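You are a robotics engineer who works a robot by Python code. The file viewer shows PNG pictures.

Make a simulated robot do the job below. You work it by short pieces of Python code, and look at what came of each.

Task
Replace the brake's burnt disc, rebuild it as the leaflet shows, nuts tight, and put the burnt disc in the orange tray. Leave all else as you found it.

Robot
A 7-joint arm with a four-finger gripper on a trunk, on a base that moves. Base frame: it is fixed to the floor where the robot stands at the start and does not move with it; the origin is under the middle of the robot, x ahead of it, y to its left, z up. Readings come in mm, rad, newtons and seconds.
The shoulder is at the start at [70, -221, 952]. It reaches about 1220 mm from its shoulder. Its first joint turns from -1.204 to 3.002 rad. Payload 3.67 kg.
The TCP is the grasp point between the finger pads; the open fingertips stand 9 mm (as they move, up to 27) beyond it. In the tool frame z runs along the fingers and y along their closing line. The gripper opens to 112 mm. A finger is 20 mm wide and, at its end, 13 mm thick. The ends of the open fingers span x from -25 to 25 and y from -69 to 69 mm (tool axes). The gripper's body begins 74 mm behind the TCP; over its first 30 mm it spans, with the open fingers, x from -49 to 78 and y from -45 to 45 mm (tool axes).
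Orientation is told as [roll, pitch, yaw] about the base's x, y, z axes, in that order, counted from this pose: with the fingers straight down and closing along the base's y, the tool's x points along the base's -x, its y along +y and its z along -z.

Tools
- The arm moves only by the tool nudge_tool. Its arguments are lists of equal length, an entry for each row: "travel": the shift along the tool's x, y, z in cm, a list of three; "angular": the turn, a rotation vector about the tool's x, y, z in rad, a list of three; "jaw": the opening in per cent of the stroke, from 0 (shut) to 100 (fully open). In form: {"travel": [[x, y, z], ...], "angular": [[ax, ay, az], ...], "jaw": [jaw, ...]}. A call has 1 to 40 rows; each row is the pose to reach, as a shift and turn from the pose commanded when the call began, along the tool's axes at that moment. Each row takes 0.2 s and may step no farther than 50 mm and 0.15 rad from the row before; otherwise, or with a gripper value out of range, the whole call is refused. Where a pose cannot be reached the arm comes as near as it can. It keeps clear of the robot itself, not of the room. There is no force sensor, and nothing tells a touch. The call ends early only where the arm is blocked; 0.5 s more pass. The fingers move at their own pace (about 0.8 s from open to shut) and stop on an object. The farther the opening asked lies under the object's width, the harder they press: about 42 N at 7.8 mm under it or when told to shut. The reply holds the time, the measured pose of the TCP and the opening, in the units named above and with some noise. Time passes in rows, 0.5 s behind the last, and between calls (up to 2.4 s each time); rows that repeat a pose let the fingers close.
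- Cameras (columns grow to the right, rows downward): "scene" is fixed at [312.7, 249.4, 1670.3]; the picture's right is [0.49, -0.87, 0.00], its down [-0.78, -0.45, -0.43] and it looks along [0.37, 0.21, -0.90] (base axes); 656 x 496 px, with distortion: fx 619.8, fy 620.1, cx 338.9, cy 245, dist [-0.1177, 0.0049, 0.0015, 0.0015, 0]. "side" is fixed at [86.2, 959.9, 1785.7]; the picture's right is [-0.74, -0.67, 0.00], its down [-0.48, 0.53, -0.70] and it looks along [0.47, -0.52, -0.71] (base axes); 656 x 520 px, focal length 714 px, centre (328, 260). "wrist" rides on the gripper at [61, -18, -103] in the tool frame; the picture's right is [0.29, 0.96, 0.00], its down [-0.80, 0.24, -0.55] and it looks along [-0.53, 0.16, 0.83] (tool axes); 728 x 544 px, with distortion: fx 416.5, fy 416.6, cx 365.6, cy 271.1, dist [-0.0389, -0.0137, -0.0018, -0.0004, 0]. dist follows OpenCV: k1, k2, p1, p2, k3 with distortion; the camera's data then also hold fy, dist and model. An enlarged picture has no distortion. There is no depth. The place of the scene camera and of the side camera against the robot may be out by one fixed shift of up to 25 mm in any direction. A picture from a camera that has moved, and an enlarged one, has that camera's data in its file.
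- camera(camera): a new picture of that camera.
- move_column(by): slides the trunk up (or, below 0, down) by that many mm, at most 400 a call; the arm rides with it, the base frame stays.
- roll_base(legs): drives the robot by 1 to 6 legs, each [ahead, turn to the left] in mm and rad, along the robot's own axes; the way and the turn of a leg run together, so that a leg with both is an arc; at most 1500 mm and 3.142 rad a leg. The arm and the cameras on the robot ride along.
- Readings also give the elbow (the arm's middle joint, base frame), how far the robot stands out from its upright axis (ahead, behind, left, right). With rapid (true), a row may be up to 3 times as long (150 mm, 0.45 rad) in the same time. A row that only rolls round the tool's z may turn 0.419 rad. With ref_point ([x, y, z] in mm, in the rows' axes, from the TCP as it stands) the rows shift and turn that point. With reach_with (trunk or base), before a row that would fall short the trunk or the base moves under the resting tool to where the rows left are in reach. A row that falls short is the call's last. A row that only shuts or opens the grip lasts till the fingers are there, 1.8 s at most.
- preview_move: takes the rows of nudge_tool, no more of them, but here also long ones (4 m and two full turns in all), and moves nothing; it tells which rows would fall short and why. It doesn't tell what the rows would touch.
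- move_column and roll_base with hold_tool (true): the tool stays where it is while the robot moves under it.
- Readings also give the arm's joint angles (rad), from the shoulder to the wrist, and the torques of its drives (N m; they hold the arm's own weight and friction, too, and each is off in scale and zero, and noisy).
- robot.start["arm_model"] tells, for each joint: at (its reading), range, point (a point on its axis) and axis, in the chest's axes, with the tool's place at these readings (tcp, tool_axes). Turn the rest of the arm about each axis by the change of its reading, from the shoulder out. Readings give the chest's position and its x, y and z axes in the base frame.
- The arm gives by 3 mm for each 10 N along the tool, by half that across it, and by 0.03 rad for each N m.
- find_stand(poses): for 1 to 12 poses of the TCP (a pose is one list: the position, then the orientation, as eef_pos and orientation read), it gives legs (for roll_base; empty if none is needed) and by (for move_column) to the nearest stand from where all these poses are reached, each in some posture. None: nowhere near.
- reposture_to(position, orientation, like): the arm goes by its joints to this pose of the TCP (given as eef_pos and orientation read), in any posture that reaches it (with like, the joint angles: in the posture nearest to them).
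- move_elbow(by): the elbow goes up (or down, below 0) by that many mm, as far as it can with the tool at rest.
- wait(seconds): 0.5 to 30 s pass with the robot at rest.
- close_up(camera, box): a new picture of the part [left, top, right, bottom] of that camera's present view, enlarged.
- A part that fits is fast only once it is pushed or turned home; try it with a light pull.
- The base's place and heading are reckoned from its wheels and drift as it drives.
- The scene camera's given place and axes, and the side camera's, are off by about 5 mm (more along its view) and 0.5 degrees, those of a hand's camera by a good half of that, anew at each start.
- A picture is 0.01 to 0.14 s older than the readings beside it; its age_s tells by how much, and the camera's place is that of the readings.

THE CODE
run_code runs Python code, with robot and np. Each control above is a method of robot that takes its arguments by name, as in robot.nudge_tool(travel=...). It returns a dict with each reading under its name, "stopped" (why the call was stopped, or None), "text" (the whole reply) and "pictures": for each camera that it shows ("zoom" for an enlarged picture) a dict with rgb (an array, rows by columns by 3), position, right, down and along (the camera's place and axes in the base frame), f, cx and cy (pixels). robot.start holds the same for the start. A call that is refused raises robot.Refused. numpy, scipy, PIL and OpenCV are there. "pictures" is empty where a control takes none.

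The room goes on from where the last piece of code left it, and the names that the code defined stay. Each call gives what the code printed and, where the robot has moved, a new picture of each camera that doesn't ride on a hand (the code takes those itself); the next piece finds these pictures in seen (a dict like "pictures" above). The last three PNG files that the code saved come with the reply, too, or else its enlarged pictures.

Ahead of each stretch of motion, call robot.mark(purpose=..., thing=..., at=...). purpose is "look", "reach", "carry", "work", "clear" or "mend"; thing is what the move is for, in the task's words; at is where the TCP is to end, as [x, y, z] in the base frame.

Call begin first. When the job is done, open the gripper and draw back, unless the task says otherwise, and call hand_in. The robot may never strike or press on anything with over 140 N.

Request:
begin()

```text
The code runs in /workdir/runs/start0.
clock: 0.0
eef_pos: [465.0, 273.5, 1024.2]
orientation: [0.0, 0.0, -0.002]
opening: 112.1
joint angles: [2.128, 0.038, 1.651, 1.752, 2.136, 1.562, -1.408]
joint torques: [38.78, 12.78, 11.4, -11.51, 0.32, -0.14, 0.15]
elbow: [509.1, -204.6, 1232.3]
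trunk travel left (down, up): [-400.0, 440.0]
robot x, y, heading: [-4.1, -2.0, 0.003]
stands out: [598.0, 280.0, 352.0, 300.0]
chest position: [0.4, -0.8, 952.0]
chest axes: [[1.0, 0.0, -0.0002], [0.0, 1.0, 0.0001], [0.0002, -0.0001, 1.0]]
at 0 s; pictures: scene, side
```

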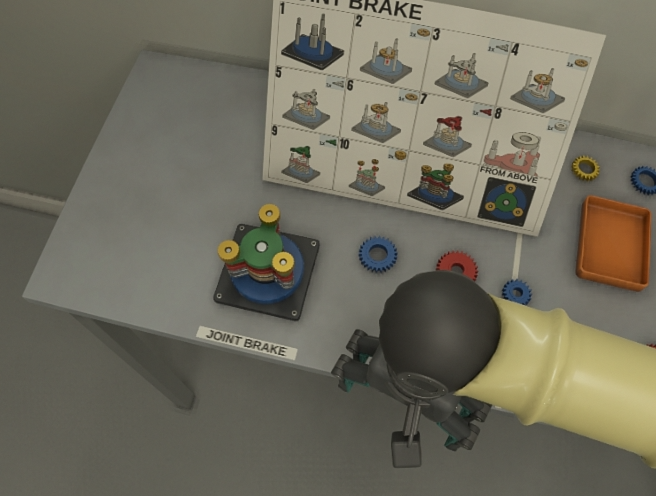

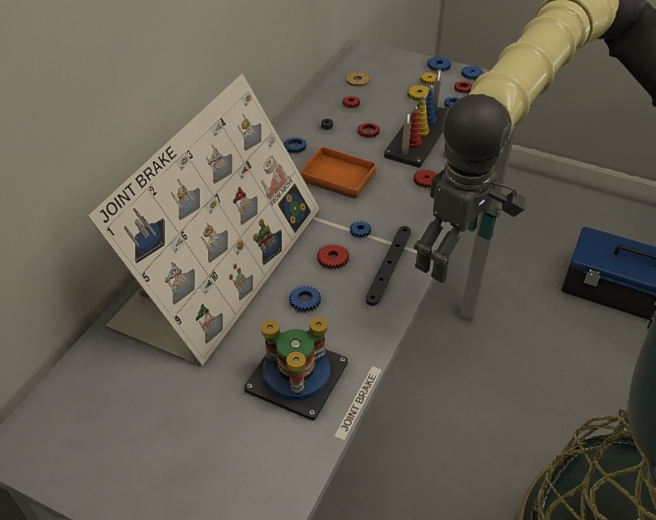

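```python
from PIL import Image
import os, json
print({k:(v if k not in('pictures',) else list(v.keys())) for k,v in robot.start.items()})
def zoom(cam, box, name=None):
    r=robot.close_up(camera=cam, box=box)
    p=r['pictures']['zoom']
    print(p['rgb'].shape, {k:v for k,v in p.items() if k!='rgb'})
    if name: Image.fromarray(p['rgb']).save(name)
    return p
z1=zoom('scene',[260,0,440,130],'a.png')
z2=zoom('scene',[420,10,610,150],'b.png')
z3=zoom('scene',[260,110,440,230],'c.png')
```

```text
{'stopped': None, 'text': 'clock: 0.0\neef_pos: [465.0, 273.5, 1024.2]\norientation: [0.0, 0.0, -0.002]\nopening: 112.1\njoint angles: [2.128, 0.038, 1.651, 1.752, 2.136, 1.562, -1.408]\njoint torques: [38.78, 12.78, 11.4, -11.51, 0.32, -0.14, 0.15]\nelbow: [509.1, -204.6, 1232.3]\ntrunk travel left (down, up): [-400.0, 440.0]\nrobot x, y, heading: [-4.1, -2.0, 0.003]\nstands out: [598.0, 280.0, 352.0, 300.0]\nchest position: [0.4, -0.8, 952.0]\nchest axes: [[1.0, 0.0, -0.0002], [0.0, 1.0, 0.0001], [0.0002, -0.0001, 1.0]]', 'clock': 0.0, 'eef_pos': [465.0, 273.5, 1024.2], 'orientation': [0.0, 0.0, -0.002], 'opening': 112.1, 'joint angles': [2.128, 0.038, 1.651, 1.752, 2.136, 1.562, -1.408], 'joint torques': [38.78, 12.78, 11.4, -11.51, 0.32, -0.14, 0.15], 'elbow': [509.1, -204.6, 1232.3], 'trunk travel left (down, up)': [-400.0, 440.0], 'robot x, y, heading': [-4.1, -2.0, 0.003], 'stands out': [598.0, 280.0, 352.0, 300.0], 'chest position': [0.4, -0.8, 952.0], 'chest axes': [[1.0, 0.0, -0.0002], [0.0, 1.0, 0.0001], [0.0002, -0.0001, 1.0]], 'pictures': ['scene', 'wrist', 'side'], 'arm_model': {'at': [2.12791, 0.0391, 1.65091, 1.75161, 2.13541, 1.56294, -1.40761], 'range': [[-1.15192, 2.96706], [-0.40143, 2.56563], [-2.56563, 2.56563], [0.03491, 2.51327], [-2.86234, 2.86234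], [-2.00713, 2.00713], [-3.00197, 3.00197]], 'point': [[69.8, -136.1, 0.1], [69.8, -221.4, 0.1], [202.1, -227.5, 82.6], [510.5, -205.3, 278.1], [516.1, -48.5, 296.5], [463.3, 273.6, 293.9], [463.4, 273.6, 238.9]], 'axis': [[0.0, -1.0, 0.0001], [0.5288, -0.0001, -0.8487], [0.8481, -0.039, 0.5284], [-0.5298, -0.0799, 0.8443], [-0.1616, 0.9868, -0.008], [-0.9868, -0.1617, -0.0008], [0.0008, 0.0, -1.0]], 'slides': [False, False, False, False, False, False, False], 'tcp': [463.5, 273.6, 72.4], 'tool_axes': [[-1.0, 0.0008, -0.0008], [0.0008, 1.0, 0.0], [0.0008, 0.0, -1.0]]}}
(502, 656, 3) {'position': array([ 312.7,  249.4, 1670.3]), 'right': array([ 0.4945, -0.8692,  0.    ]), 'down': array([-0.7849, -0.4465, -0.4296]), 'along': array([ 0.3734,  0.2124, -0.903 ]), 'f': 2206.4, 'cx': 288.0, 'cy': 902.9, 'age_s': 0.031}
(502, 656, 3) {'position': array([ 312.7,  249.4, 1670.3]), 'right': array([ 0.4945, -0.8692,  0.    ]), 'down': array([-0.7849, -0.4465, -0.4296]), 'along': array([ 0.3734,  0.2124, -0.903 ]), 'f': 2021.1, 'cx': -265.7, 'cy': 806.6, 'age_s': 0.031}
(502, 656, 3) {'position': array([ 312.7,  249.4, 1670.3]), 'right': array([ 0.4945, -0.8692,  0.    ]), 'down': array([-0.7849, -0.4465, -0.4296]), 'along': array([ 0.3734,  0.2124, -0.903 ]), 'f': 2238.9, 'cx': 287.7, 'cy': 524.0, 'age_s': 0.031}
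at 0 s; pictures: a.png, b.png, c.png
```

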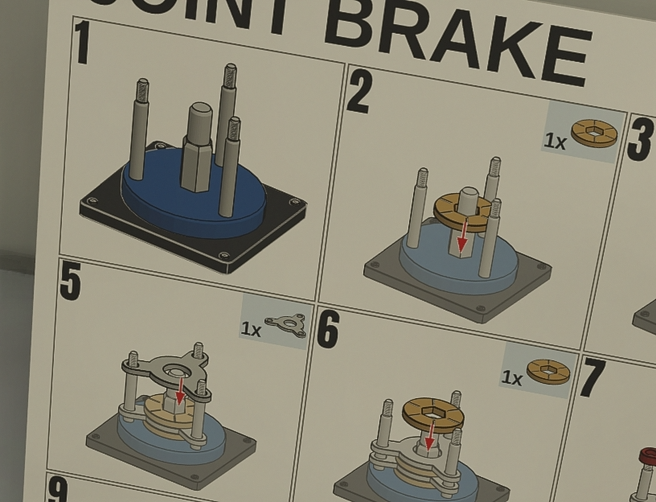

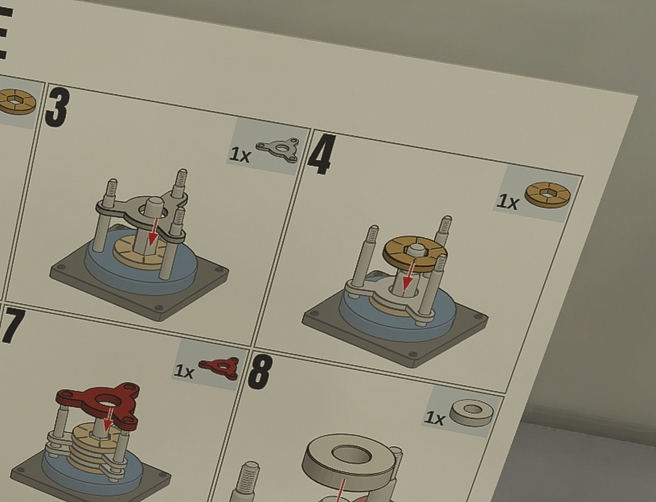

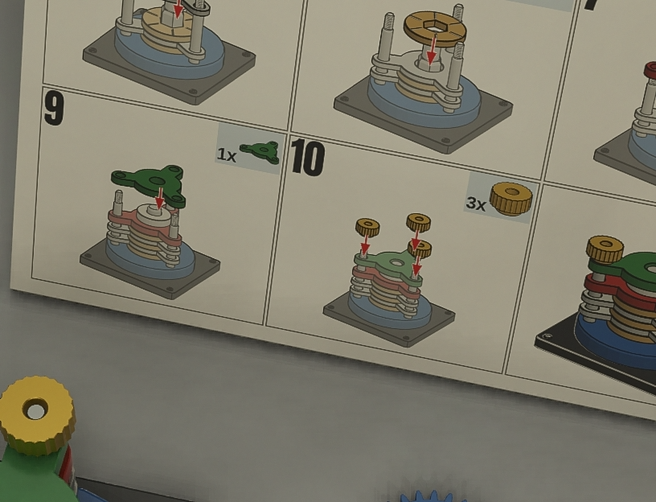

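```python
z4=zoom('scene',[400,110,570,240],'a.png')
z5=zoom('scene',[195,195,340,325],'b.png')
z6=zoom('side',[235,305,365,425],'c.png')
```

```text
(502, 656, 3) {'position': array([ 312.7,  249.4, 1670.3]), 'right': array([ 0.4945, -0.8692,  0.    ]), 'down': array([-0.7849, -0.4465, -0.4296]), 'along': array([ 0.3734,  0.2124, -0.903 ]), 'f': 2323.1, 'cx': -229.5, 'cy': 519.1, 'age_s': 0.031}
(502, 656, 3) {'position': array([ 312.7,  249.4, 1670.3]), 'right': array([ 0.4945, -0.8692,  0.    ]), 'down': array([-0.7849, -0.4465, -0.4296]), 'along': array([ 0.3734,  0.2124, -0.903 ]), 'f': 2373.4, 'cx': 603.9, 'cy': 193.0, 'age_s': 0.031}
(520, 656, 3) {'position': array([  86.2,  959.9, 1785.7]), 'right': array([-0.7424, -0.67  ,  0.    ]), 'down': array([-0.4765,  0.528 , -0.703 ]), 'along': array([ 0.471 , -0.5219, -0.7112]), 'f': 3095.5, 'cx': 449.3, 'cy': -195.0, 'age_s': 0.032}
at 0 s; pictures: a.png, b.png, c.png
```

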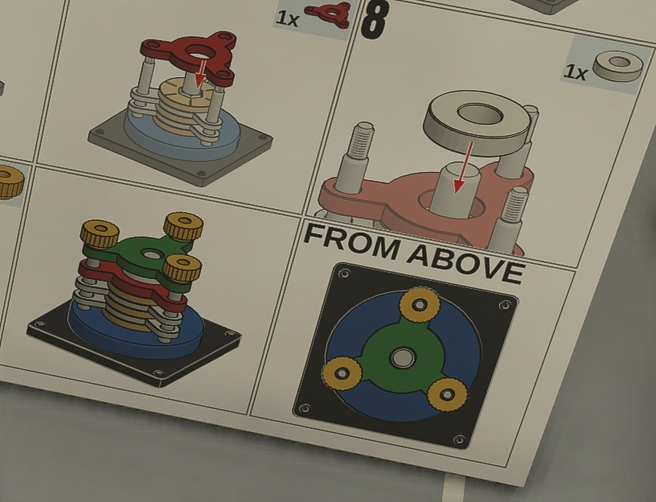

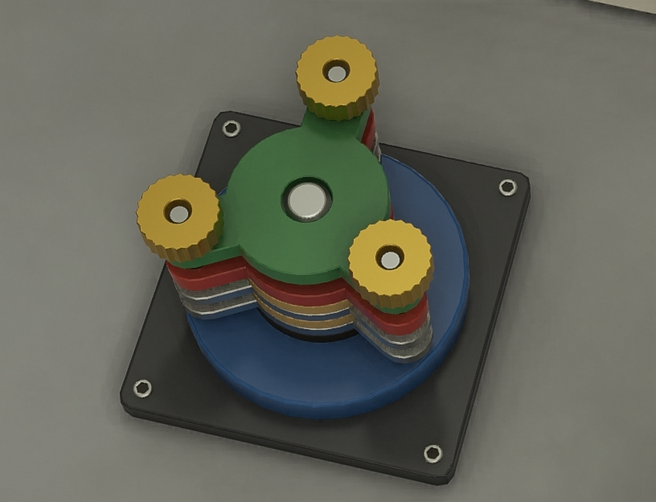

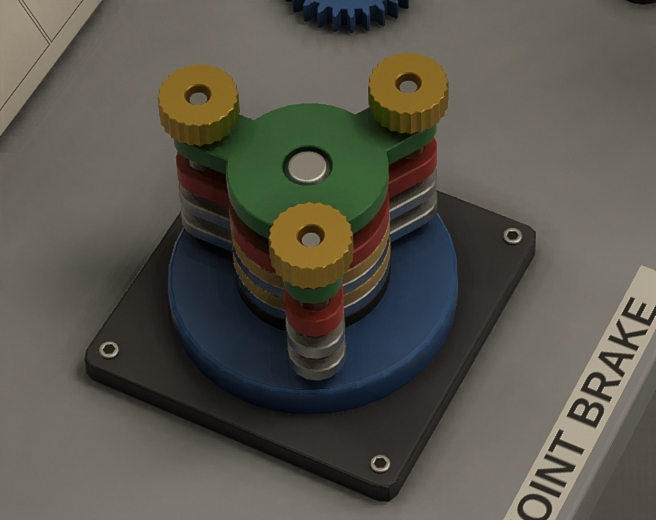

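```python
z7=zoom('side',[320,50,500,190],'a.png')
z8=zoom('side',[330,60,390,110],'b.png')
z9=zoom('side',[270,130,450,320],'c.png')
```

```text
(520, 656, 3) {'position': array([  86.2,  959.9, 1785.7]), 'right': array([-0.7424, -0.67  ,  0.    ]), 'down': array([-0.4765,  0.528 , -0.703 ]), 'along': array([ 0.471 , -0.5219, -0.7112]), 'f': 2603.4, 'cx': 29.2, 'cy': 770.2, 'age_s': 0.032}
(520, 656, 3) {'position': array([  86.2,  959.9, 1785.7]), 'right': array([-0.7424, -0.67  ,  0.    ]), 'down': array([-0.4765,  0.528 , -0.703 ]), 'along': array([ 0.471 , -0.5219, -0.7112]), 'f': 7429.2, 'cx': -4.8, 'cy': 2080.0, 'age_s': 0.032}
(520, 656, 3) {'position': array([  86.2,  959.9, 1785.7]), 'right': array([-0.7424, -0.67  ,  0.    ]), 'down': array([-0.4765,  0.528 , -0.703 ]), 'along': array([ 0.471 , -0.5219, -0.7112]), 'f': 1955.0, 'cx': 240.4, 'cy': 355.8, 'age_s': 0.032}
at 0 s; pictures: a.png, b.png, c.png
```

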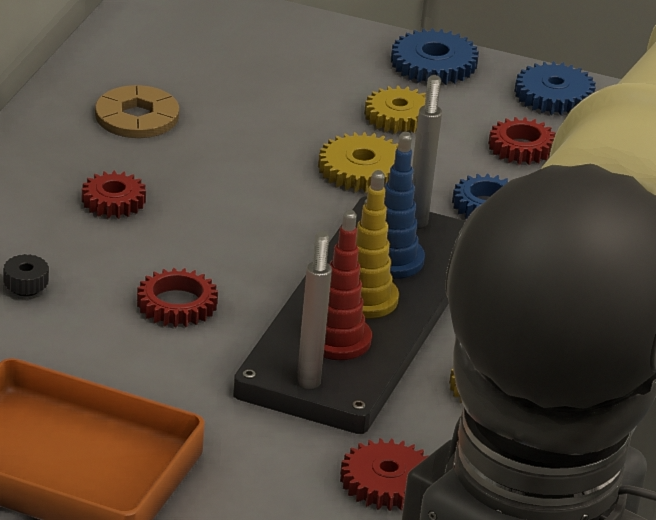

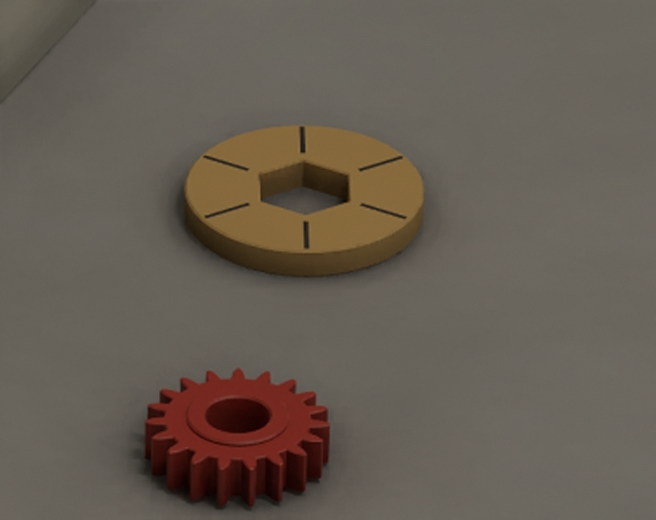

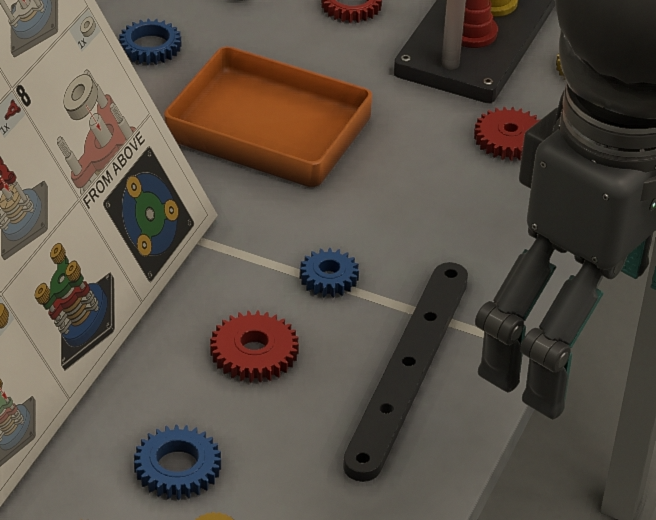

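```python
r=robot.camera(camera='wrist'); p=r['pictures']['wrist']; print({k:v for k,v in p.items() if k!='rgb'}); Image.fromarray(p['rgb']).save('a.png')
for c in ['scene','side']:
    print({k:v for k,v in robot.start['pictures'][c].items() if k!='rgb'})
z=zoom('scene',[225,230,305,300],'b.png')
z=zoom('side',[255,335,335,400],'c.png')
```

```text
{'position': array([ 401.5,  254.6, 1127.5]), 'right': array([-2.876e-01,  9.577e-01,  5.000e-04]), 'down': array([0.7966, 0.2389, 0.5553]), 'along': array([ 0.5318,  0.1601, -0.8317]), 'f': 416.5, 'cx': 365.6, 'cy': 271.1, 'fy': 416.6, 'dist': array([-0.0389, -0.0137, -0.0018, -0.0004,  0.    ]), 'model': 'radial', 'age_s': 0.026}
{'position': array([ 312.7,  249.4, 1670.3]), 'right': array([ 0.4945, -0.8692,  0.    ]), 'down': array([-0.7849, -0.4465, -0.4296]), 'along': array([ 0.3734,  0.2124, -0.903 ]), 'f': 619.8, 'cx': 338.9, 'cy': 245.0, 'fy': 620.1, 'dist': array([-0.1177,  0.0049,  0.0015,  0.0015,  0.    ]), 'model': 'radial', 'age_s': 0.031}
{'position': array([  86.2,  959.9, 1785.7]), 'right': array([-0.7424, -0.67  ,  0.    ]), 'down': array([-0.4765,  0.528 , -0.703 ]), 'along': array([ 0.471 , -0.5219, -0.7112]), 'f': 714.3, 'cx': 328.0, 'cy': 260.0, 'age_s': 0.032}
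(502, 656, 3) {'position': array([ 312.7,  249.4, 1670.3]), 'right': array([ 0.4945, -0.8692,  0.    ]), 'down': array([-0.7849, -0.4465, -0.4296]), 'along': array([ 0.3734,  0.2124, -0.903 ]), 'f': 4419.8, 'cx': 857.1, 'cy': 107.7, 'age_s': 0.031}
(520, 656, 3) {'position': array([  86.2,  959.9, 1785.7]), 'right': array([-0.7424, -0.67  ,  0.    ]), 'down': array([-0.4765,  0.528 , -0.703 ]), 'along': array([ 0.471 , -0.5219, -0.7112]), 'f': 5714.8, 'cx': 592.0, 'cy': -600.0, 'age_s': 0.032}
at 0 s; pictures: a.png, b.png, c.png
```

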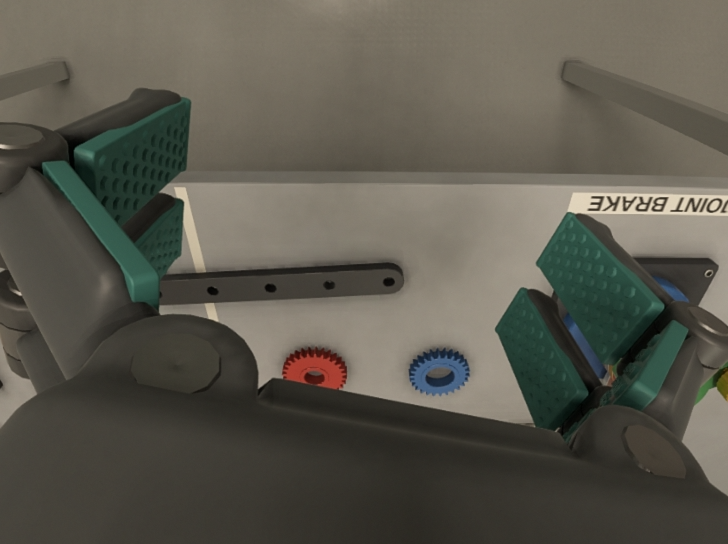

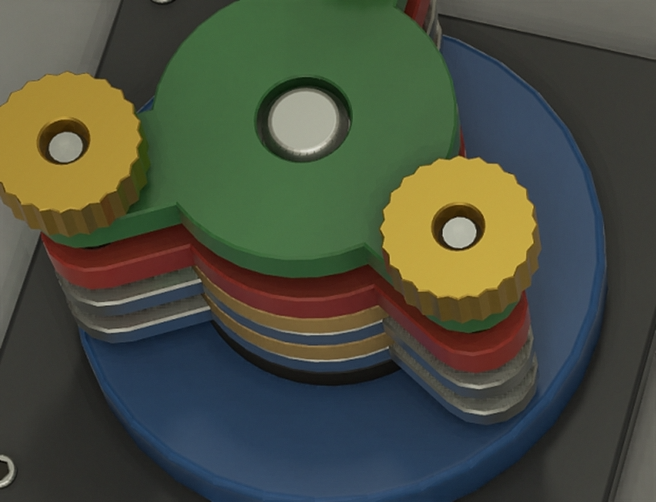

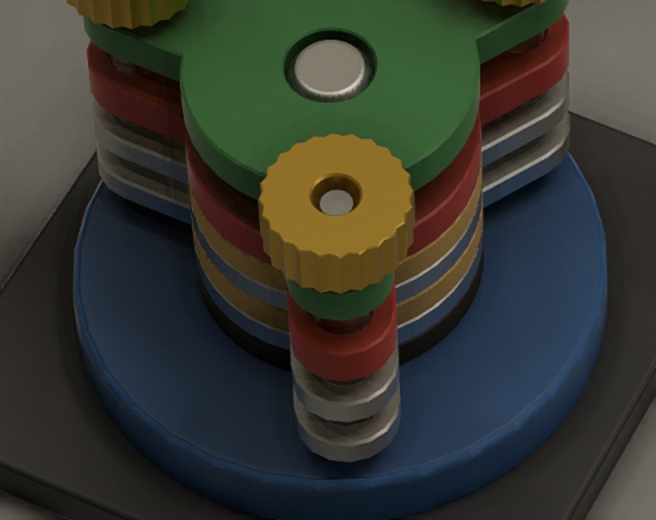

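```python
import cv2
from scipy.spatial.transform import Rotation as Rot
np.set_printoptions(precision=2, suppress=True, linewidth=150)
def camR(p):
    M=np.array([p['right'],p['down'],p['along']],float)
    U,S,Vt=np.linalg.svd(M); return U@Vt
def camK(p): return np.array([[p['f'],0,p['cx']],[0,p.get('fy',p['f']),p['cy']],[0,0,1.]])
def camD(p): return np.array(p.get('dist',np.zeros(5)),float)
def ray(p,uv):
    n=cv2.undistortPointsIter(np.array(uv,float).reshape(1,1,2),camK(p),camD(p),None,None,(cv2.TERM_CRITERIA_COUNT|cv2.TERM_CRITERIA_EPS,50,1e-9)).ravel()
    d=camR(p).T@np.array([n[0],n[1],1.]); return np.array(p['position'],float),d/np.linalg.norm(d)
def onz(p,uv,z):
    o,d=ray(p,uv); return o+d*(z-o[2])/d[2]
def proj(p,X):
    X=np.array(X,float).reshape(-1,3); Xc=(X-p['position'])@camR(p).T
    uv,_=cv2.projectPoints(Xc,np.zeros(3),np.zeros(3),camK(p),camD(p)); return uv.reshape(-1,2)
def tri(obs):
    A=np.zeros((3,3));b=np.zeros(3);rs=[ray(p,uv) for p,uv in obs]
    for o,d in rs:
        M=np.eye(3)-np.outer(d,d);A+=M;b+=M@o
    X=np.linalg.solve(A,b)
    return X,[round(float(np.linalg.norm(np.cross(X-o,d))),2) for o,d in rs]
pts={'nutA(far)':((337,71),(199,95)),'nutB(left)':((178,211),(311,237)),'nutC(right)':((390,257),(408,84)),'shaft':((307,200),(307,165)),
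 'screw far-left':((231,128),(108,350)),'screw near-left':((142,388),(380,464)),'screw near-right':((433,453),(512,236))}
for k,(a,b) in pts.items(): print(k,*tri([(z5,a),(z6,b)]))
```

```text
nutA(far) [600.73 517.05 962.91] [0.41, 0.41]
nutB(left) [530.76 534.55 962.72] [0.45, 0.45]
nutC(right) [551.25 465.26 962.41] [0.4, 0.4]
shaft [560.85 505.48 947.12] [0.83, 0.83]
screw far-left [596.96 572.33 874.4 ] [0.95, 0.95]
screw near-left [493.99 542.24 874.49] [0.92, 0.92]
screw near-right [524.55 439.18 873.78] [0.73, 0.73]
at 0 s; pictures: none, as the robot has not moved
```

```python
rs=[robot.camera(camera='wrist') for i in range(6)]
print(rs[0].keys()); print(rs[0]['text'])
for r in rs: print(r.get('clock'),r.get('eef_pos'),r.get('orientation'),r.get('opening'),r['pictures']['wrist']['position'],r['pictures']['wrist']['along']*100)
S0=robot.start['pictures']['scene']; D0=robot.start['pictures']['side']; W0=robot.start['pictures']['wrist']
for k,(a,b) in {'leaflet bl':((263,180),(203,365)),'leaflet br':((538,236),(319,208)),'leaflet tr':((605,35),(243,74)),'label a':((197,338),(345,440)),'label b':((294,360),(381,370)),'blue gear':((378,252),(305,297)),'small blue':((517,290),(360,228))}.items():
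    print(k,*tri([(S0,a),(D0,b)]))
```

```text
dict_keys(['stopped', 'text', 'taken', 'pictures'])
taken
None None None None [ 401.5  254.6 1127.5] [ 53.18  16.01 -83.17]
None None None None [ 401.5  254.6 1127.5] [ 53.18  16.01 -83.17]
None None None None [ 401.5  254.6 1127.5] [ 53.18  16.01 -83.17]
None None None None [ 401.5  254.6 1127.5] [ 53.18  16.01 -83.17]
None None None None [ 401.5  254.6 1127.5] [ 53.18  16.01 -83.17]
None None None None [ 401.5  254.6 1127.5] [ 53.18  16.01 -83.17]
leaflet bl [682.71 591.86 869.04] [0.78, 0.78]
leaflet br [801.43 192.9  868.25] [0.55, 0.55]
leaflet tr [ 939.55  236.74 1127.46] [0.98, 0.98]
label a [431.31 538.72 861.86] [1.42, 1.42]
label b [470.74 407.83 863.2 ] [1.03, 1.03]
blue gear [659.69 383.16 874.06] [0.09, 0.09]
small blue [703.18 187.65 873.87] [0.97, 0.97]
at 0 s; pictures: none, as the robot has not moved
```

```python
def ortho(p,z,x0,x1,y0,y1,s=1.0,grid=None):
    # picture: up = +x, left = +y
    H=int((x1-x0)*s);W=int((y1-y0)*s)
    xx=x1-(np.arange(H)+.5)/s; yy=y1-(np.arange(W)+.5)/s
    X,Y=np.meshgrid(xx,yy,indexing='ij')
    P=np.stack([X,Y,np.full_like(X,z)],-1).reshape(-1,3)
    Xc=(P-p['position'])@camR(p).T
    n=Xc[:,:2]/Xc[:,2:]; r2=(n**2).sum(1); k1,k2,p1,p2,k3=camD(p)
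    rad=1+k1*r2+k2*r2**2+k3*r2**3
    xd=n[:,0]*rad+2*p1*n[:,0]*n[:,1]+p2*(r2+2*n[:,0]**2); yd=n[:,1]*rad+p1*(r2+2*n[:,1]**2)+2*p2*n[:,0]*n[:,1]
    K=camK(p);u=K[0,0]*xd+K[0,2];v=K[1,1]*yd+K[1,2]; bad=(Xc[:,2]<1)|(r2>2.0);u[bad]=-10;v[bad]=-10
    im=cv2.remap(np.ascontiguousarray(p['rgb']),u.reshape(H,W).astype('f4'),v.reshape(H,W).astype('f4'),cv2.INTER_CUBIC)
    if grid:
        for x in np.arange(np.ceil(x0/grid)*grid,x1,grid):
            r=int((x1-x)*s); cv2.line(im,(0,r),(W,r),(0,255,255),1); cv2.putText(im,str(int(x)),(2,r-2),0,0.4,(255,255,0),1)
        for y in np.arange(np.ceil(y0/grid)*grid,y1,grid):
            c=int((y1-y)*s); cv2.line(im,(c,0),(c,H),(0,255,255),1); cv2.putText(im,str(int(y)),(c+2,12),0,0.4,(255,255,0),1)
    return im
def save(im,n): Image.fromarray(im).save(n)
save(ortho(D0,864,250,1250,-750,950,0.7,100),'a.png')
save(ortho(S0,864,250,1100,-100,950,1.0,100),'b.png')
print('new disc',onz(z8,(304,188),870))
```

```text
new disc [1052.34 -217.4   870.  ]
at 0 s; pictures: a.png, b.png
```

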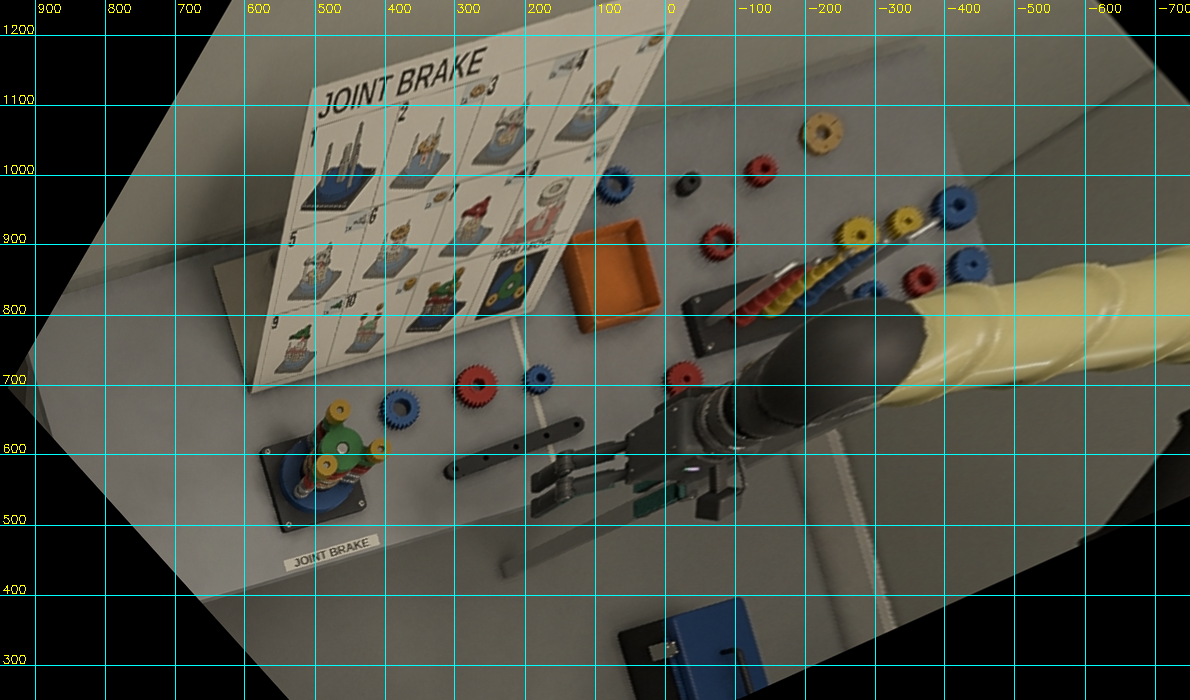

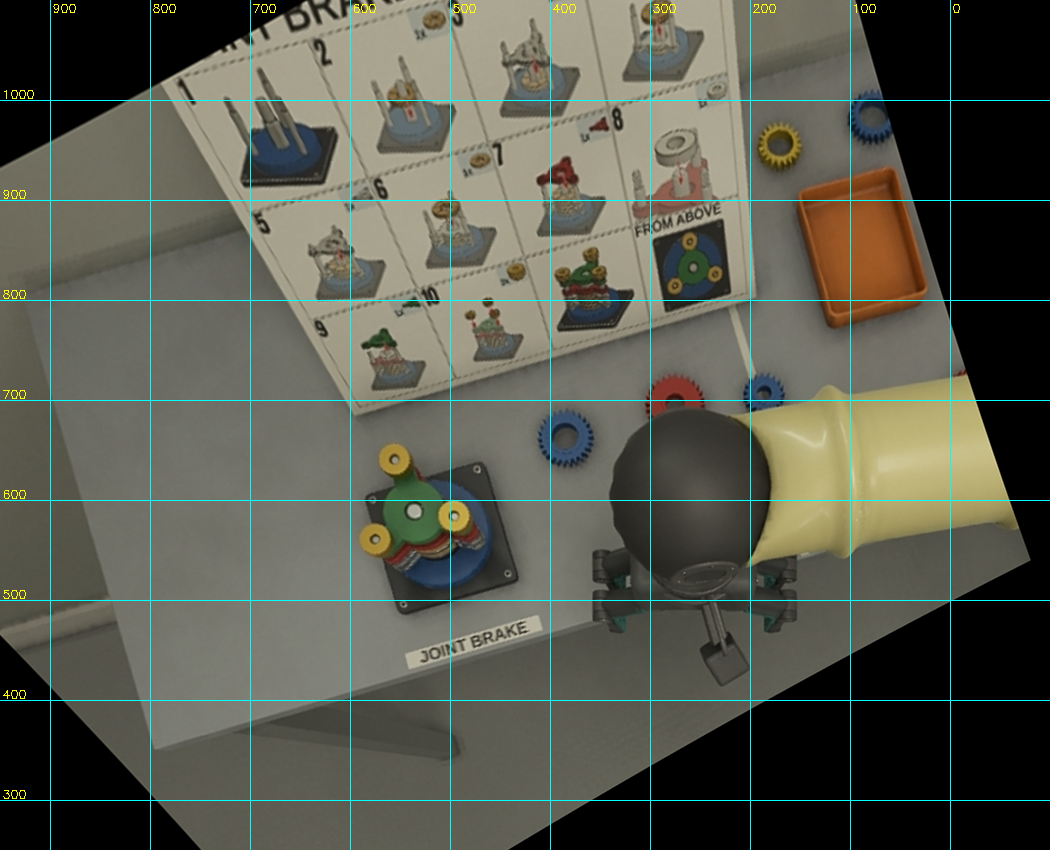

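```python
print('toolbox',onz(D0,(562,292),0),onz(D0,(655,318),0),onz(D0,(582,228),150))
print('legs',onz(D0,(467,319),0),onz(S0,(186,408),0))
poses=[[561,505,890,0,0,0.29],[420,740,890,0,0,0.8],[620,780,890,0,0,0.8],[850,90,900,0,0,0.29],[1052,-217,890,0,0,0.0]]
r=robot.find_stand(poses=poses); print(r['text'])
AM=robot.start['arm_model']
def fk(q):
    R=np.eye(3);t=np.zeros(3);pts=[]
    for i in range(7):
        a=np.array(AM['axis'][i]);a=a/np.linalg.norm(a);p=np.array(AM['point'][i])
        pts.append(R@p+t)
        Ri=Rot.from_rotvec(a*(q[i]-AM['at'][i])).as_matrix()
        t=t+R@(p-Ri@p);R=R@Ri
    return R@np.array(AM['tcp'])+t,R@np.array(AM['tool_axes']).T,np.array(pts)
print(fk(robot.start['joint angles']))
z=zoom('side',[405,190,535,295],'a.png')
z=zoom('scene',[320,300,510,480],'b.png')
z=zoom('side',[480,330,656,520],'c.png')
```

```text
toolbox [ 582.57 -765.74   -0.  ] [ 301.07 -866.35    0.  ] [ 635.72 -926.25  150.  ]
legs [ 752.81 -452.97    0.  ] [378.26 760.32   0.  ]
legs: [[0.0, 0.785], [318.2, 0.0], [0.0, -0.524]]
by: 0.0
(array([462.69, 274.15,  72.09]), array([[-1., -0.,  0.],
       [-0.,  1.,  0.],
       [-0.,  0., -1.]]), array([[  69.8 , -136.1 ,    0.1 ],
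       [  69.8 , -221.4 ,    0.1 ],
       [ 202.1 , -227.33,   82.62],
       [ 510.46, -204.73,  278.13],
       [ 515.85,  -47.91,  296.42],
       [ 462.63,  274.12,  293.59],
       [ 462.69,  274.13,  238.59]]))
(520, 656, 3) {'position': array([  86.2,  959.9, 1785.7]), 'right': array([-0.74, -0.67,  0.  ]), 'down': array([-0.48,  0.53, -0.7 ]), 'along': array([ 0.47, -0.52, -0.71]), 'f': 3537.7, 'cx': -375.2, 'cy': 346.7, 'age_s': 0.032}
(502, 656, 3) {'position': array([ 312.7,  249.4, 1670.3]), 'right': array([ 0.49, -0.87,  0.  ]), 'down': array([-0.78, -0.45, -0.43]), 'along': array([ 0.37,  0.21, -0.9 ]), 'f': 1675.2, 'cx': 117.4, 'cy': -148.9, 'age_s': 0.031}
(520, 656, 3) {'position': array([  86.2,  959.9, 1785.7]), 'right': array([-0.74, -0.67,  0.  ]), 'down': array([-0.48,  0.53, -0.7 ]), 'along': array([ 0.47, -0.52, -0.71]), 'f': 1955.0, 'cx': -241.7, 'cy': -191.6, 'age_s': 0.032}
at 0 s; pictures: scene, side, a.png, b.png, c.png
```

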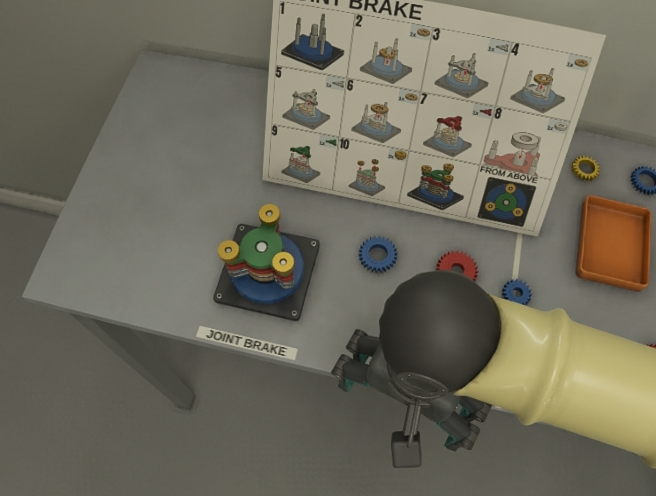

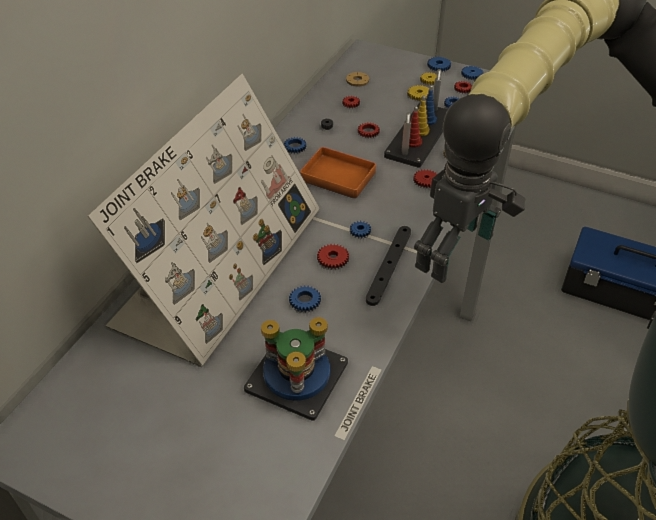

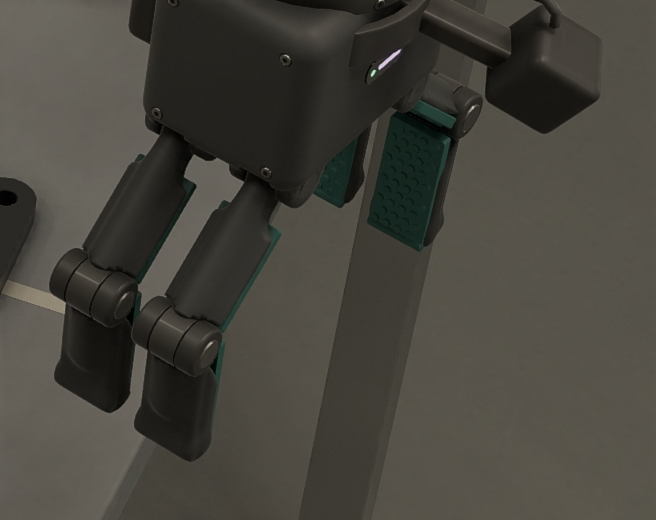

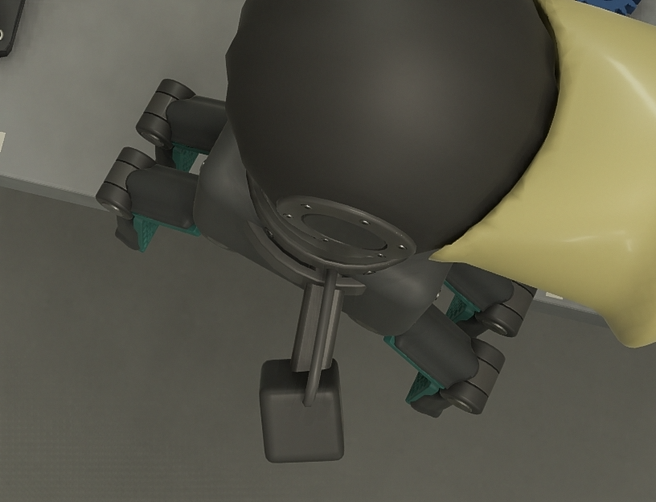

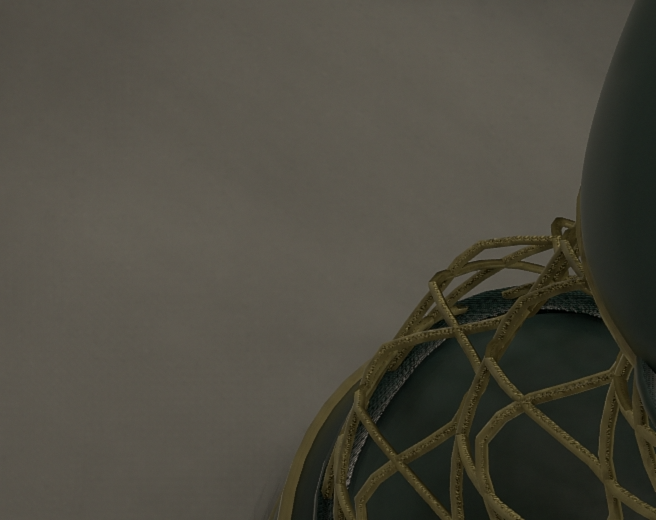

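```python
wa=zoom('wrist',[40,70,260,330],'a.png')
wb=zoom('wrist',[470,190,720,450],'b.png')
```

```text
(543, 728, 3) {'position': array([ 401.5,  254.6, 1127.5]), 'right': array([-0.29,  0.96,  0.  ]), 'down': array([0.8 , 0.24, 0.56]), 'along': array([ 0.53,  0.16, -0.83]), 'f': 833.5, 'cx': 810.9, 'cy': 419.9, 'age_s': 0.026}
(543, 728, 3) {'position': array([ 401.5,  254.6, 1127.5]), 'right': array([-0.29,  0.96,  0.  ]), 'down': array([0.8 , 0.24, 0.56]), 'along': array([ 0.53,  0.16, -0.83]), 'f': 824.0, 'cx': -76.8, 'cy': 165.9, 'age_s': 0.026}
at 0 s; pictures: a.png, b.png
```

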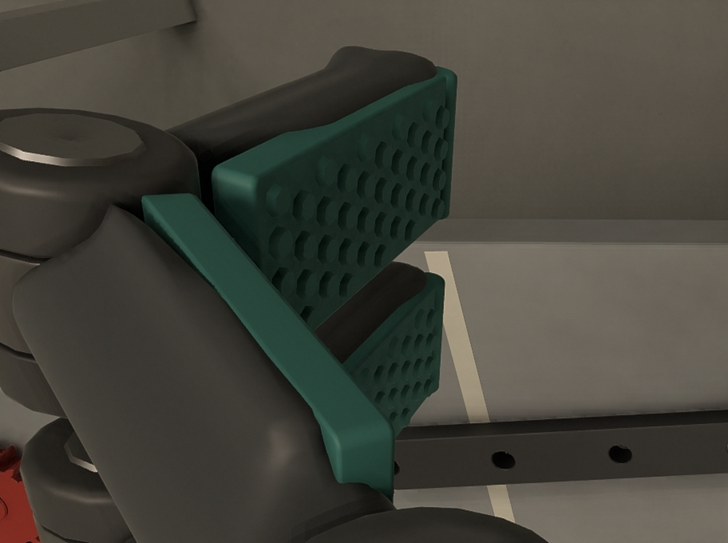

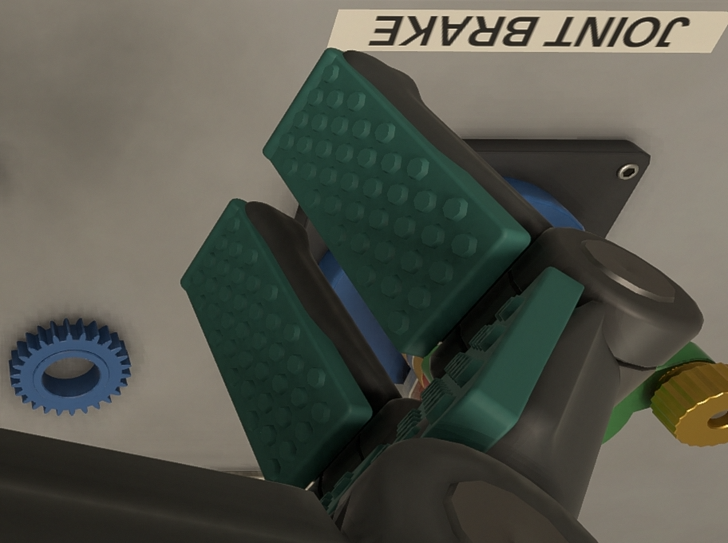

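```python
from scipy.optimize import least_squares
R0=np.diag([-1.,1,-1])
def oriR(o): return Rot.from_euler('xyz',o).as_matrix()@R0
Rt=oriR(robot.start['orientation']); pt=np.array(robot.start['eef_pos'])
print('cam in tool',Rt.T@(W0['position']-pt)); print(camR(W0)@Rt)
def totool(p,Rt,pt):
    q=dict(p); q['position']=Rt.T@(p['position']-pt)
    for k in('right','down','along'): q[k]=Rt.T@p[k]
    return q
wat,wbt=totool(wa,Rt,pt),totool(wb,Rt,pt)
cl=[(458,72),(450,217),(445,279),(439,390)]; cr=[(329,47),(262,152),(232,198),(180,284)]
for uv in cl:
    o,d=ray(wat,uv); print('L',o+d*(-56-o[1])/d[1], o+d*(9-o[2])/d[2])
for uv in cr:
    o,d=ray(wbt,uv); print('R',o+d*(56-o[1])/d[1], o+d*(9-o[2])/d[2])
sg=zoom('side',[470,205,505,240],'a.png')
sg2=zoom('side',[410,245,460,290],'b.png')
sc=zoom('scene',[325,340,385,400],'c.png')
```

```text
cam in tool [  63.46  -19.03 -103.3 ]
[[ 0.29  0.96 -0.  ]
 [-0.8   0.24 -0.56]
 [-0.53  0.16  0.83]]
L [ 28.93 -56.    10.86] [ 29.5 -55.4   9. ]
L [  8.57 -56.    11.36] [  9.7  -55.24   9.  ]
L [ -1.18 -56.    10.91] [ -0.1  -55.38   9.  ]
L [-21.65 -56.    11.41] [-19.87 -55.22   9.  ]
R [29.08 56.   11.09] [29.71 54.63  9.  ]
R [ 9.11 56.   11.26] [10.18 54.52  9.  ]
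R [-0.89 56.   11.5 ] [ 0.51 54.36  9.  ]
R [-20.88  56.    10.91] [-19.47  54.75   9.  ]
(520, 656, 3) {'position': array([  86.2,  959.9, 1785.7]), 'right': array([-0.74, -0.67,  0.  ]), 'down': array([-0.48,  0.53, -0.7 ]), 'along': array([ 0.47, -0.52, -0.71]), 'f': 10613.1, 'cx': -2041.7, 'cy': 817.1, 'age_s': 0.032}
(520, 656, 3) {'position': array([  86.2,  959.9, 1785.7]), 'right': array([-0.74, -0.67,  0.  ]), 'down': array([-0.48,  0.53, -0.7 ]), 'along': array([ 0.47, -0.52, -0.71]), 'f': 8254.6, 'cx': -908.4, 'cy': 173.3, 'age_s': 0.032}
(502, 656, 3) {'position': array([ 312.7,  249.4, 1670.3]), 'right': array([ 0.49, -0.87,  0.  ]), 'down': array([-0.78, -0.45, -0.43]), 'along': array([ 0.37,  0.21, -0.9 ]), 'f': 5111.3, 'cx': 194.8, 'cy': -784.8, 'age_s': 0.031}
at 0 s; pictures: a.png, b.png, c.png
```

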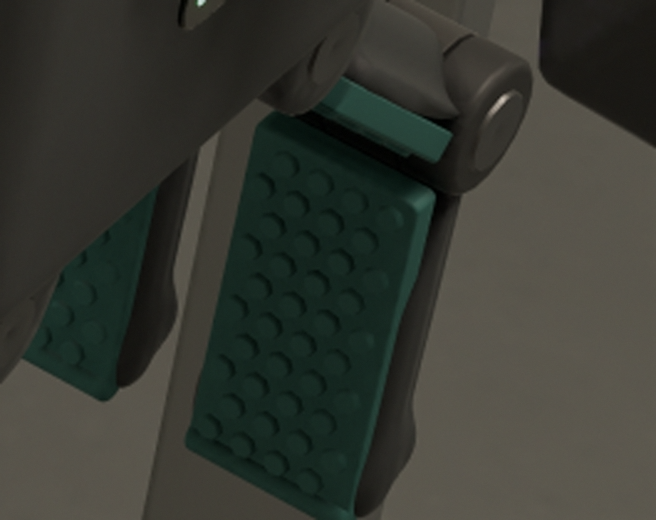

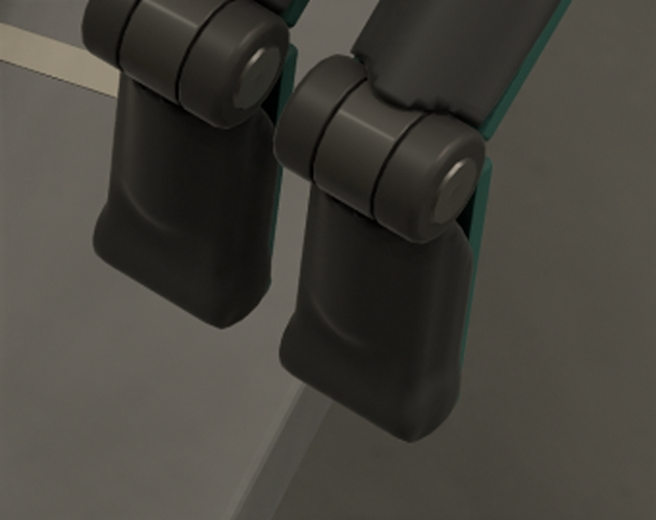

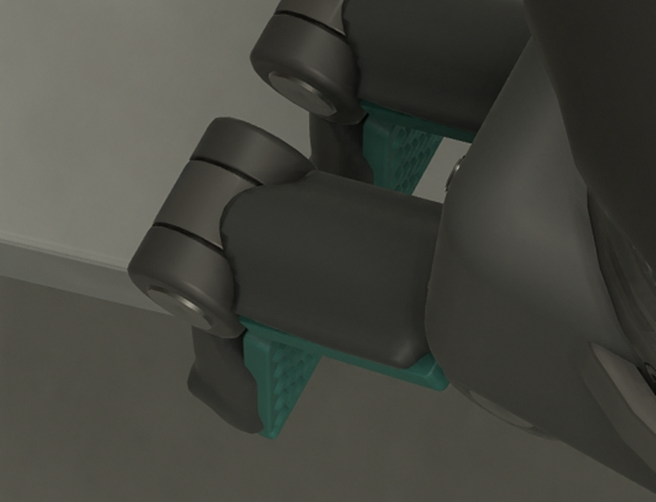

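```python
camT=np.array([59.5,-19.0,-105.4])
tcp=W0['position']-Rt@camT; print('tcp from cam',tcp)
obs=[(sc,(275,438),(25,56,9)),(sg,(352,520),(25,-56,9)),(sg,(185,443),(5,-56,9)),(sg,(110,402),(-5,-56,9))]
def res(s): return np.concatenate([(proj(p,tcp+Rt@np.array(X)+s)[0]-uv)*800/p['f'] for p,uv,X in obs])
s=least_squares(res,np.zeros(3)); print('shift (fixed-cam frame minus robot)',s.x,s.fun)
SH=s.x
# wrist checks
for k,uv,X in [('screw near-left',(628,171),(493.99,542.24,874.49)),('bluegear',(70,364),(659.69,383.16,874.06))]:
    print(k,onz(wb,uv,X[2]-SH[2]),np.array(X)-SH)
```

```text
tcp from cam [ 461.04  273.48 1022.1 ]
shift (fixed-cam frame minus robot) [  1.97 -20.47   4.35] [-0.03  0.13 -0.28  0.58  0.2  -0.25 -0.13 -0.44]
screw near-left [491.87 559.53 870.14] [492.02 562.71 870.14]
bluegear [649.67 397.95 869.71] [657.72 403.63 869.71]
at 0 s; pictures: none, as the robot has not moved
```

```python
LOG=[]   # (label, reading, wrist picture)
def rd(r):
    return {k:r[k] for k in r if k not in('pictures','text')}
def show(r):
    print('t',r['clock'],'pos',r['eef_pos'],'ori',r['orientation'],'open',r['opening'],'stop',r['stopped'])
    print(' q',r['joint angles'],'tau',r['joint torques'],'elbow',r['elbow'])
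robot.mark(purpose='reach',thing='nut',at=[380,535,1024])
r=robot.roll_base(legs=[[160,0.6]]); print(r['text']); print(r['pictures'].keys())
W1=robot.camera(camera='wrist')['pictures']['wrist']; r1=rd(r); save(W1['rgb'],'a.png'); print({k:v for k,v in W1.items() if k!='rgb'})
```

```text
clock: 2.2
eef_pos: [383.9, 531.6, 1024.0]
orientation: [-0.001, 0.0, 0.589]
opening: 112.1
joint angles: [2.128, 0.038, 1.651, 1.752, 2.136, 1.562, -1.407]
joint torques: [38.68, 12.72, 11.28, -11.77, 0.34, -0.17, 0.04]
elbow: [690.3, 159.5, 1229.5]
trunk travel left (down, up): [-400.0, 440.0]
robot x, y, heading: [150.8, 52.4, 0.592]
stands out: [598.0, 280.0, 352.0, 300.0]
chest position: [152.6, 45.7, 951.2]
chest axes: [[0.8306, 0.5569, -0.0005], [-0.5569, 0.8306, -0.0001], [0.0003, 0.0004, 1.0]]
dict_keys([])
{'position': array([ 342.4,  482.7, 1127.4]), 'right': array([-0.77,  0.64,  0.  ]), 'down': array([0.53, 0.64, 0.55]), 'along': array([ 0.35,  0.43, -0.83]), 'f': 416.5, 'cx': 365.6, 'cy': 271.1, 'fy': 416.6, 'dist': array([-0.04, -0.01, -0.  , -0.  ,  0.  ]), 'model': 'radial', 'age_s': 0.035}
at 2 s; pictures: scene, side, a.png
```

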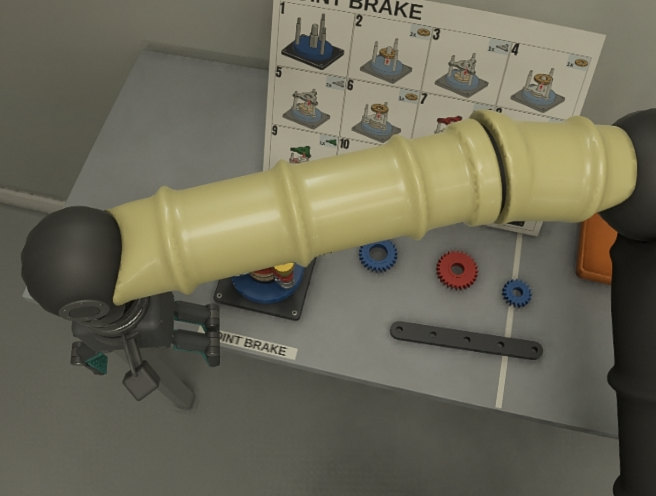

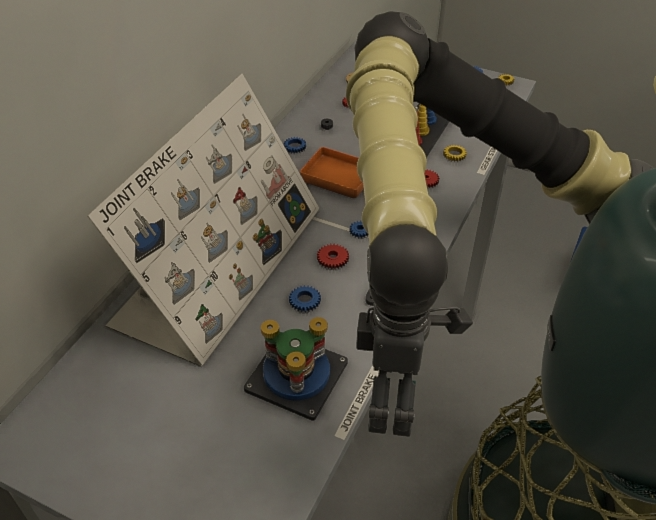

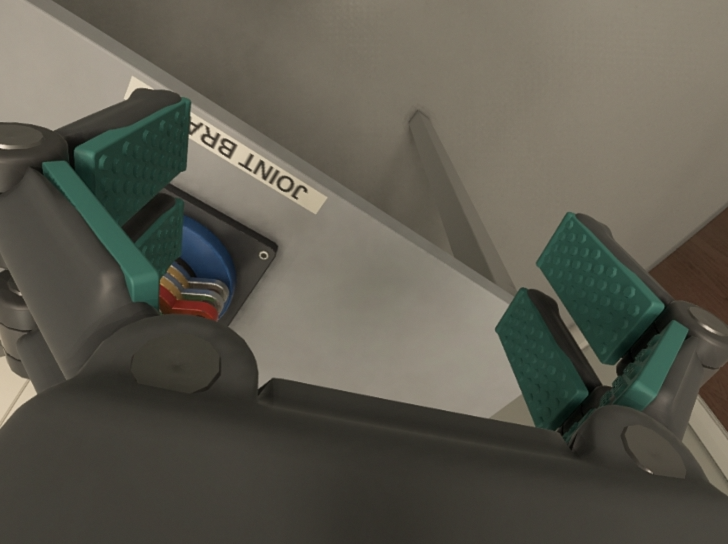

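```python
def Rz(y): return Rot.from_euler('z',y).as_matrix()
class St: pass
C=St(); C.p=np.array([383.3,531.5,1024.1]); C.yaw=0.590; C.jaw=100.; C.tilt=np.zeros(2)
STROKE=112.0
def J(mm): return float(np.clip(mm/STROKE*100,0,100))
def rowsfor(poses):
    # poses: list of (pos, yaw, jaw) in the commanded frame
    Rc=Rz(C.yaw)@R0; T=[];A=[];Jw=[]
    for p,y,j in poses:
        T.append([round(float(v),4) for v in Rc.T@(np.array(p)-C.p)/10])
        d=-(y-C.yaw); A.append([0.,0.,round(float(d),5)]); Jw.append(round(float(j),2))
    return dict(travel=T,angular=A,jaw=Jw)
def plan(wps,w=0.145,acc=22.):
    # wps: dicts p, yaw, jaw, v (mm per row on the way to it), r (corner blend mm)
    P=[np.r_[C.p,C.yaw,C.jaw]];V=[];Rr=[0]
    for k in wps:
        l=P[-1]; P.append(np.r_[k.get('p',l[:3]),k.get('yaw',l[3]),k.get('jaw',l[4])]); V.append(k.get('v',45.)); Rr.append(k.get('r',0))
    n=len(P); L=[max(np.linalg.norm(P[i+1][:3]-P[i][:3]),1e-6) for i in range(n-1)]
    D=[];DV=[];cur=P[0]
    def line(a,b,v):
        for t in np.linspace(0,1,60)[1:]: D.append(a+(b-a)*t);DV.append(v)
    D.append(cur);DV.append(V[0])
    for i in range(1,n):
        if i<n-1 and Rr[i]>0:
            fa=min(Rr[i]/L[i-1],0.5 if Rr[i-1]>0 else 1.);fb=min(Rr[i]/L[i],0.5 if (i+1<n-1 and Rr[i+1]>0) else 1.)
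            a=P[i]+(P[i-1]-P[i])*fa;b=P[i]+(P[i+1]-P[i])*fb
            line(cur,a,V[i-1])
            for t in np.linspace(0,1,60)[1:]:
                D.append((1-t)**2*a+2*t*(1-t)*P[i]+t*t*b);DV.append(V[i-1]*(1-t)+V[i]*t)
            cur=b
        else: line(cur,P[i],V[i-1]);cur=P[i]
    D=np.array(D);DV=np.array(DV)
    ds=np.linalg.norm(np.diff(D[:,:3],axis=0),axis=1);dy=abs(np.diff(D[:,3]))
    v=DV.copy();v[0]=min(v[0],10);v[-1]=min(v[-1],6)
    for i in range(1,len(v)): v[i]=min(v[i],np.sqrt(v[i-1]**2+2*acc*ds[i-1]))
    for i in range(len(v)-2,-1,-1): v[i]=min(v[i],np.sqrt(v[i+1]**2+2*acc*ds[i]))
    dt=np.maximum(ds/((v[1:]+v[:-1])/2),dy/w)+1e-9
    t=np.r_[0,np.cumsum(dt)];N=max(int(np.ceil(t[-1])),1)
    ts=np.linspace(0,t[-1],N+1)[1:]
    Q=np.stack([np.interp(ts,t,D[:,k]) for k in range(5)],1)
    return [(q[:3],q[3],q[4]) for q in Q]
MT=np.array([61.,-18.,-103.]); MR=camR(W0)@(Rz(-0.001)@R0)
def campose(p):
    R=camR(p).T@MR; return p['position']-R@MT,R
def run(poses,label='',quiet=False,**kw):
    assert len(poses)<=40,len(poses)
    r=robot.nudge_tool(**rowsfor(poses),**kw)
    if r['stopped'] is None:
        C.p=np.array(poses[-1][0],float);C.yaw=float(poses[-1][1])
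    else: print('STOPPED',r['stopped'],r['text'])
    C.jaw=float(poses[-1][2])
    w=r['pictures'].get('wrist') or robot.camera(camera='wrist')['pictures']['wrist']
    cp,cR=campose(w); e=Rot.from_matrix(cR@(Rz(C.yaw)@R0).T).as_rotvec()
    LOG.append(dict(label=label,r=rd(r),w=w,cp=C.p.copy(),cyaw=C.yaw,cjaw=C.jaw))
    if not quiet:
        print(f"[{len(LOG)-1}] {label} rows {len(poses)} t {r['clock']} cmd {C.p} yaw {C.yaw:.3f} | read-cmd {np.array(r['eef_pos'])-C.p} cam-cmd {cp-C.p} rot(mrad) {e*1000} open {r['opening']}")
        print('    q',r['joint angles'],'tau',r['joint torques'],'elbow',r['elbow'])
    return r
print(campose(W1)[0],Rot.from_matrix(campose(W1)[1]@R0.T).as_euler('xyz')*1000)
ps=plan([dict(p=[470,535,1020],yaw=0.1,r=30),dict(p=[529,554,1000],yaw=-2.4)])
print(len(ps)); print(robot.preview_move(**rowsfor(ps))['text'])
```

```text
[ 382.94  531.57 1024.34] [  0.87   1.29 589.41]
21
every row is in reach
at 2 s; pictures: scene, side
```

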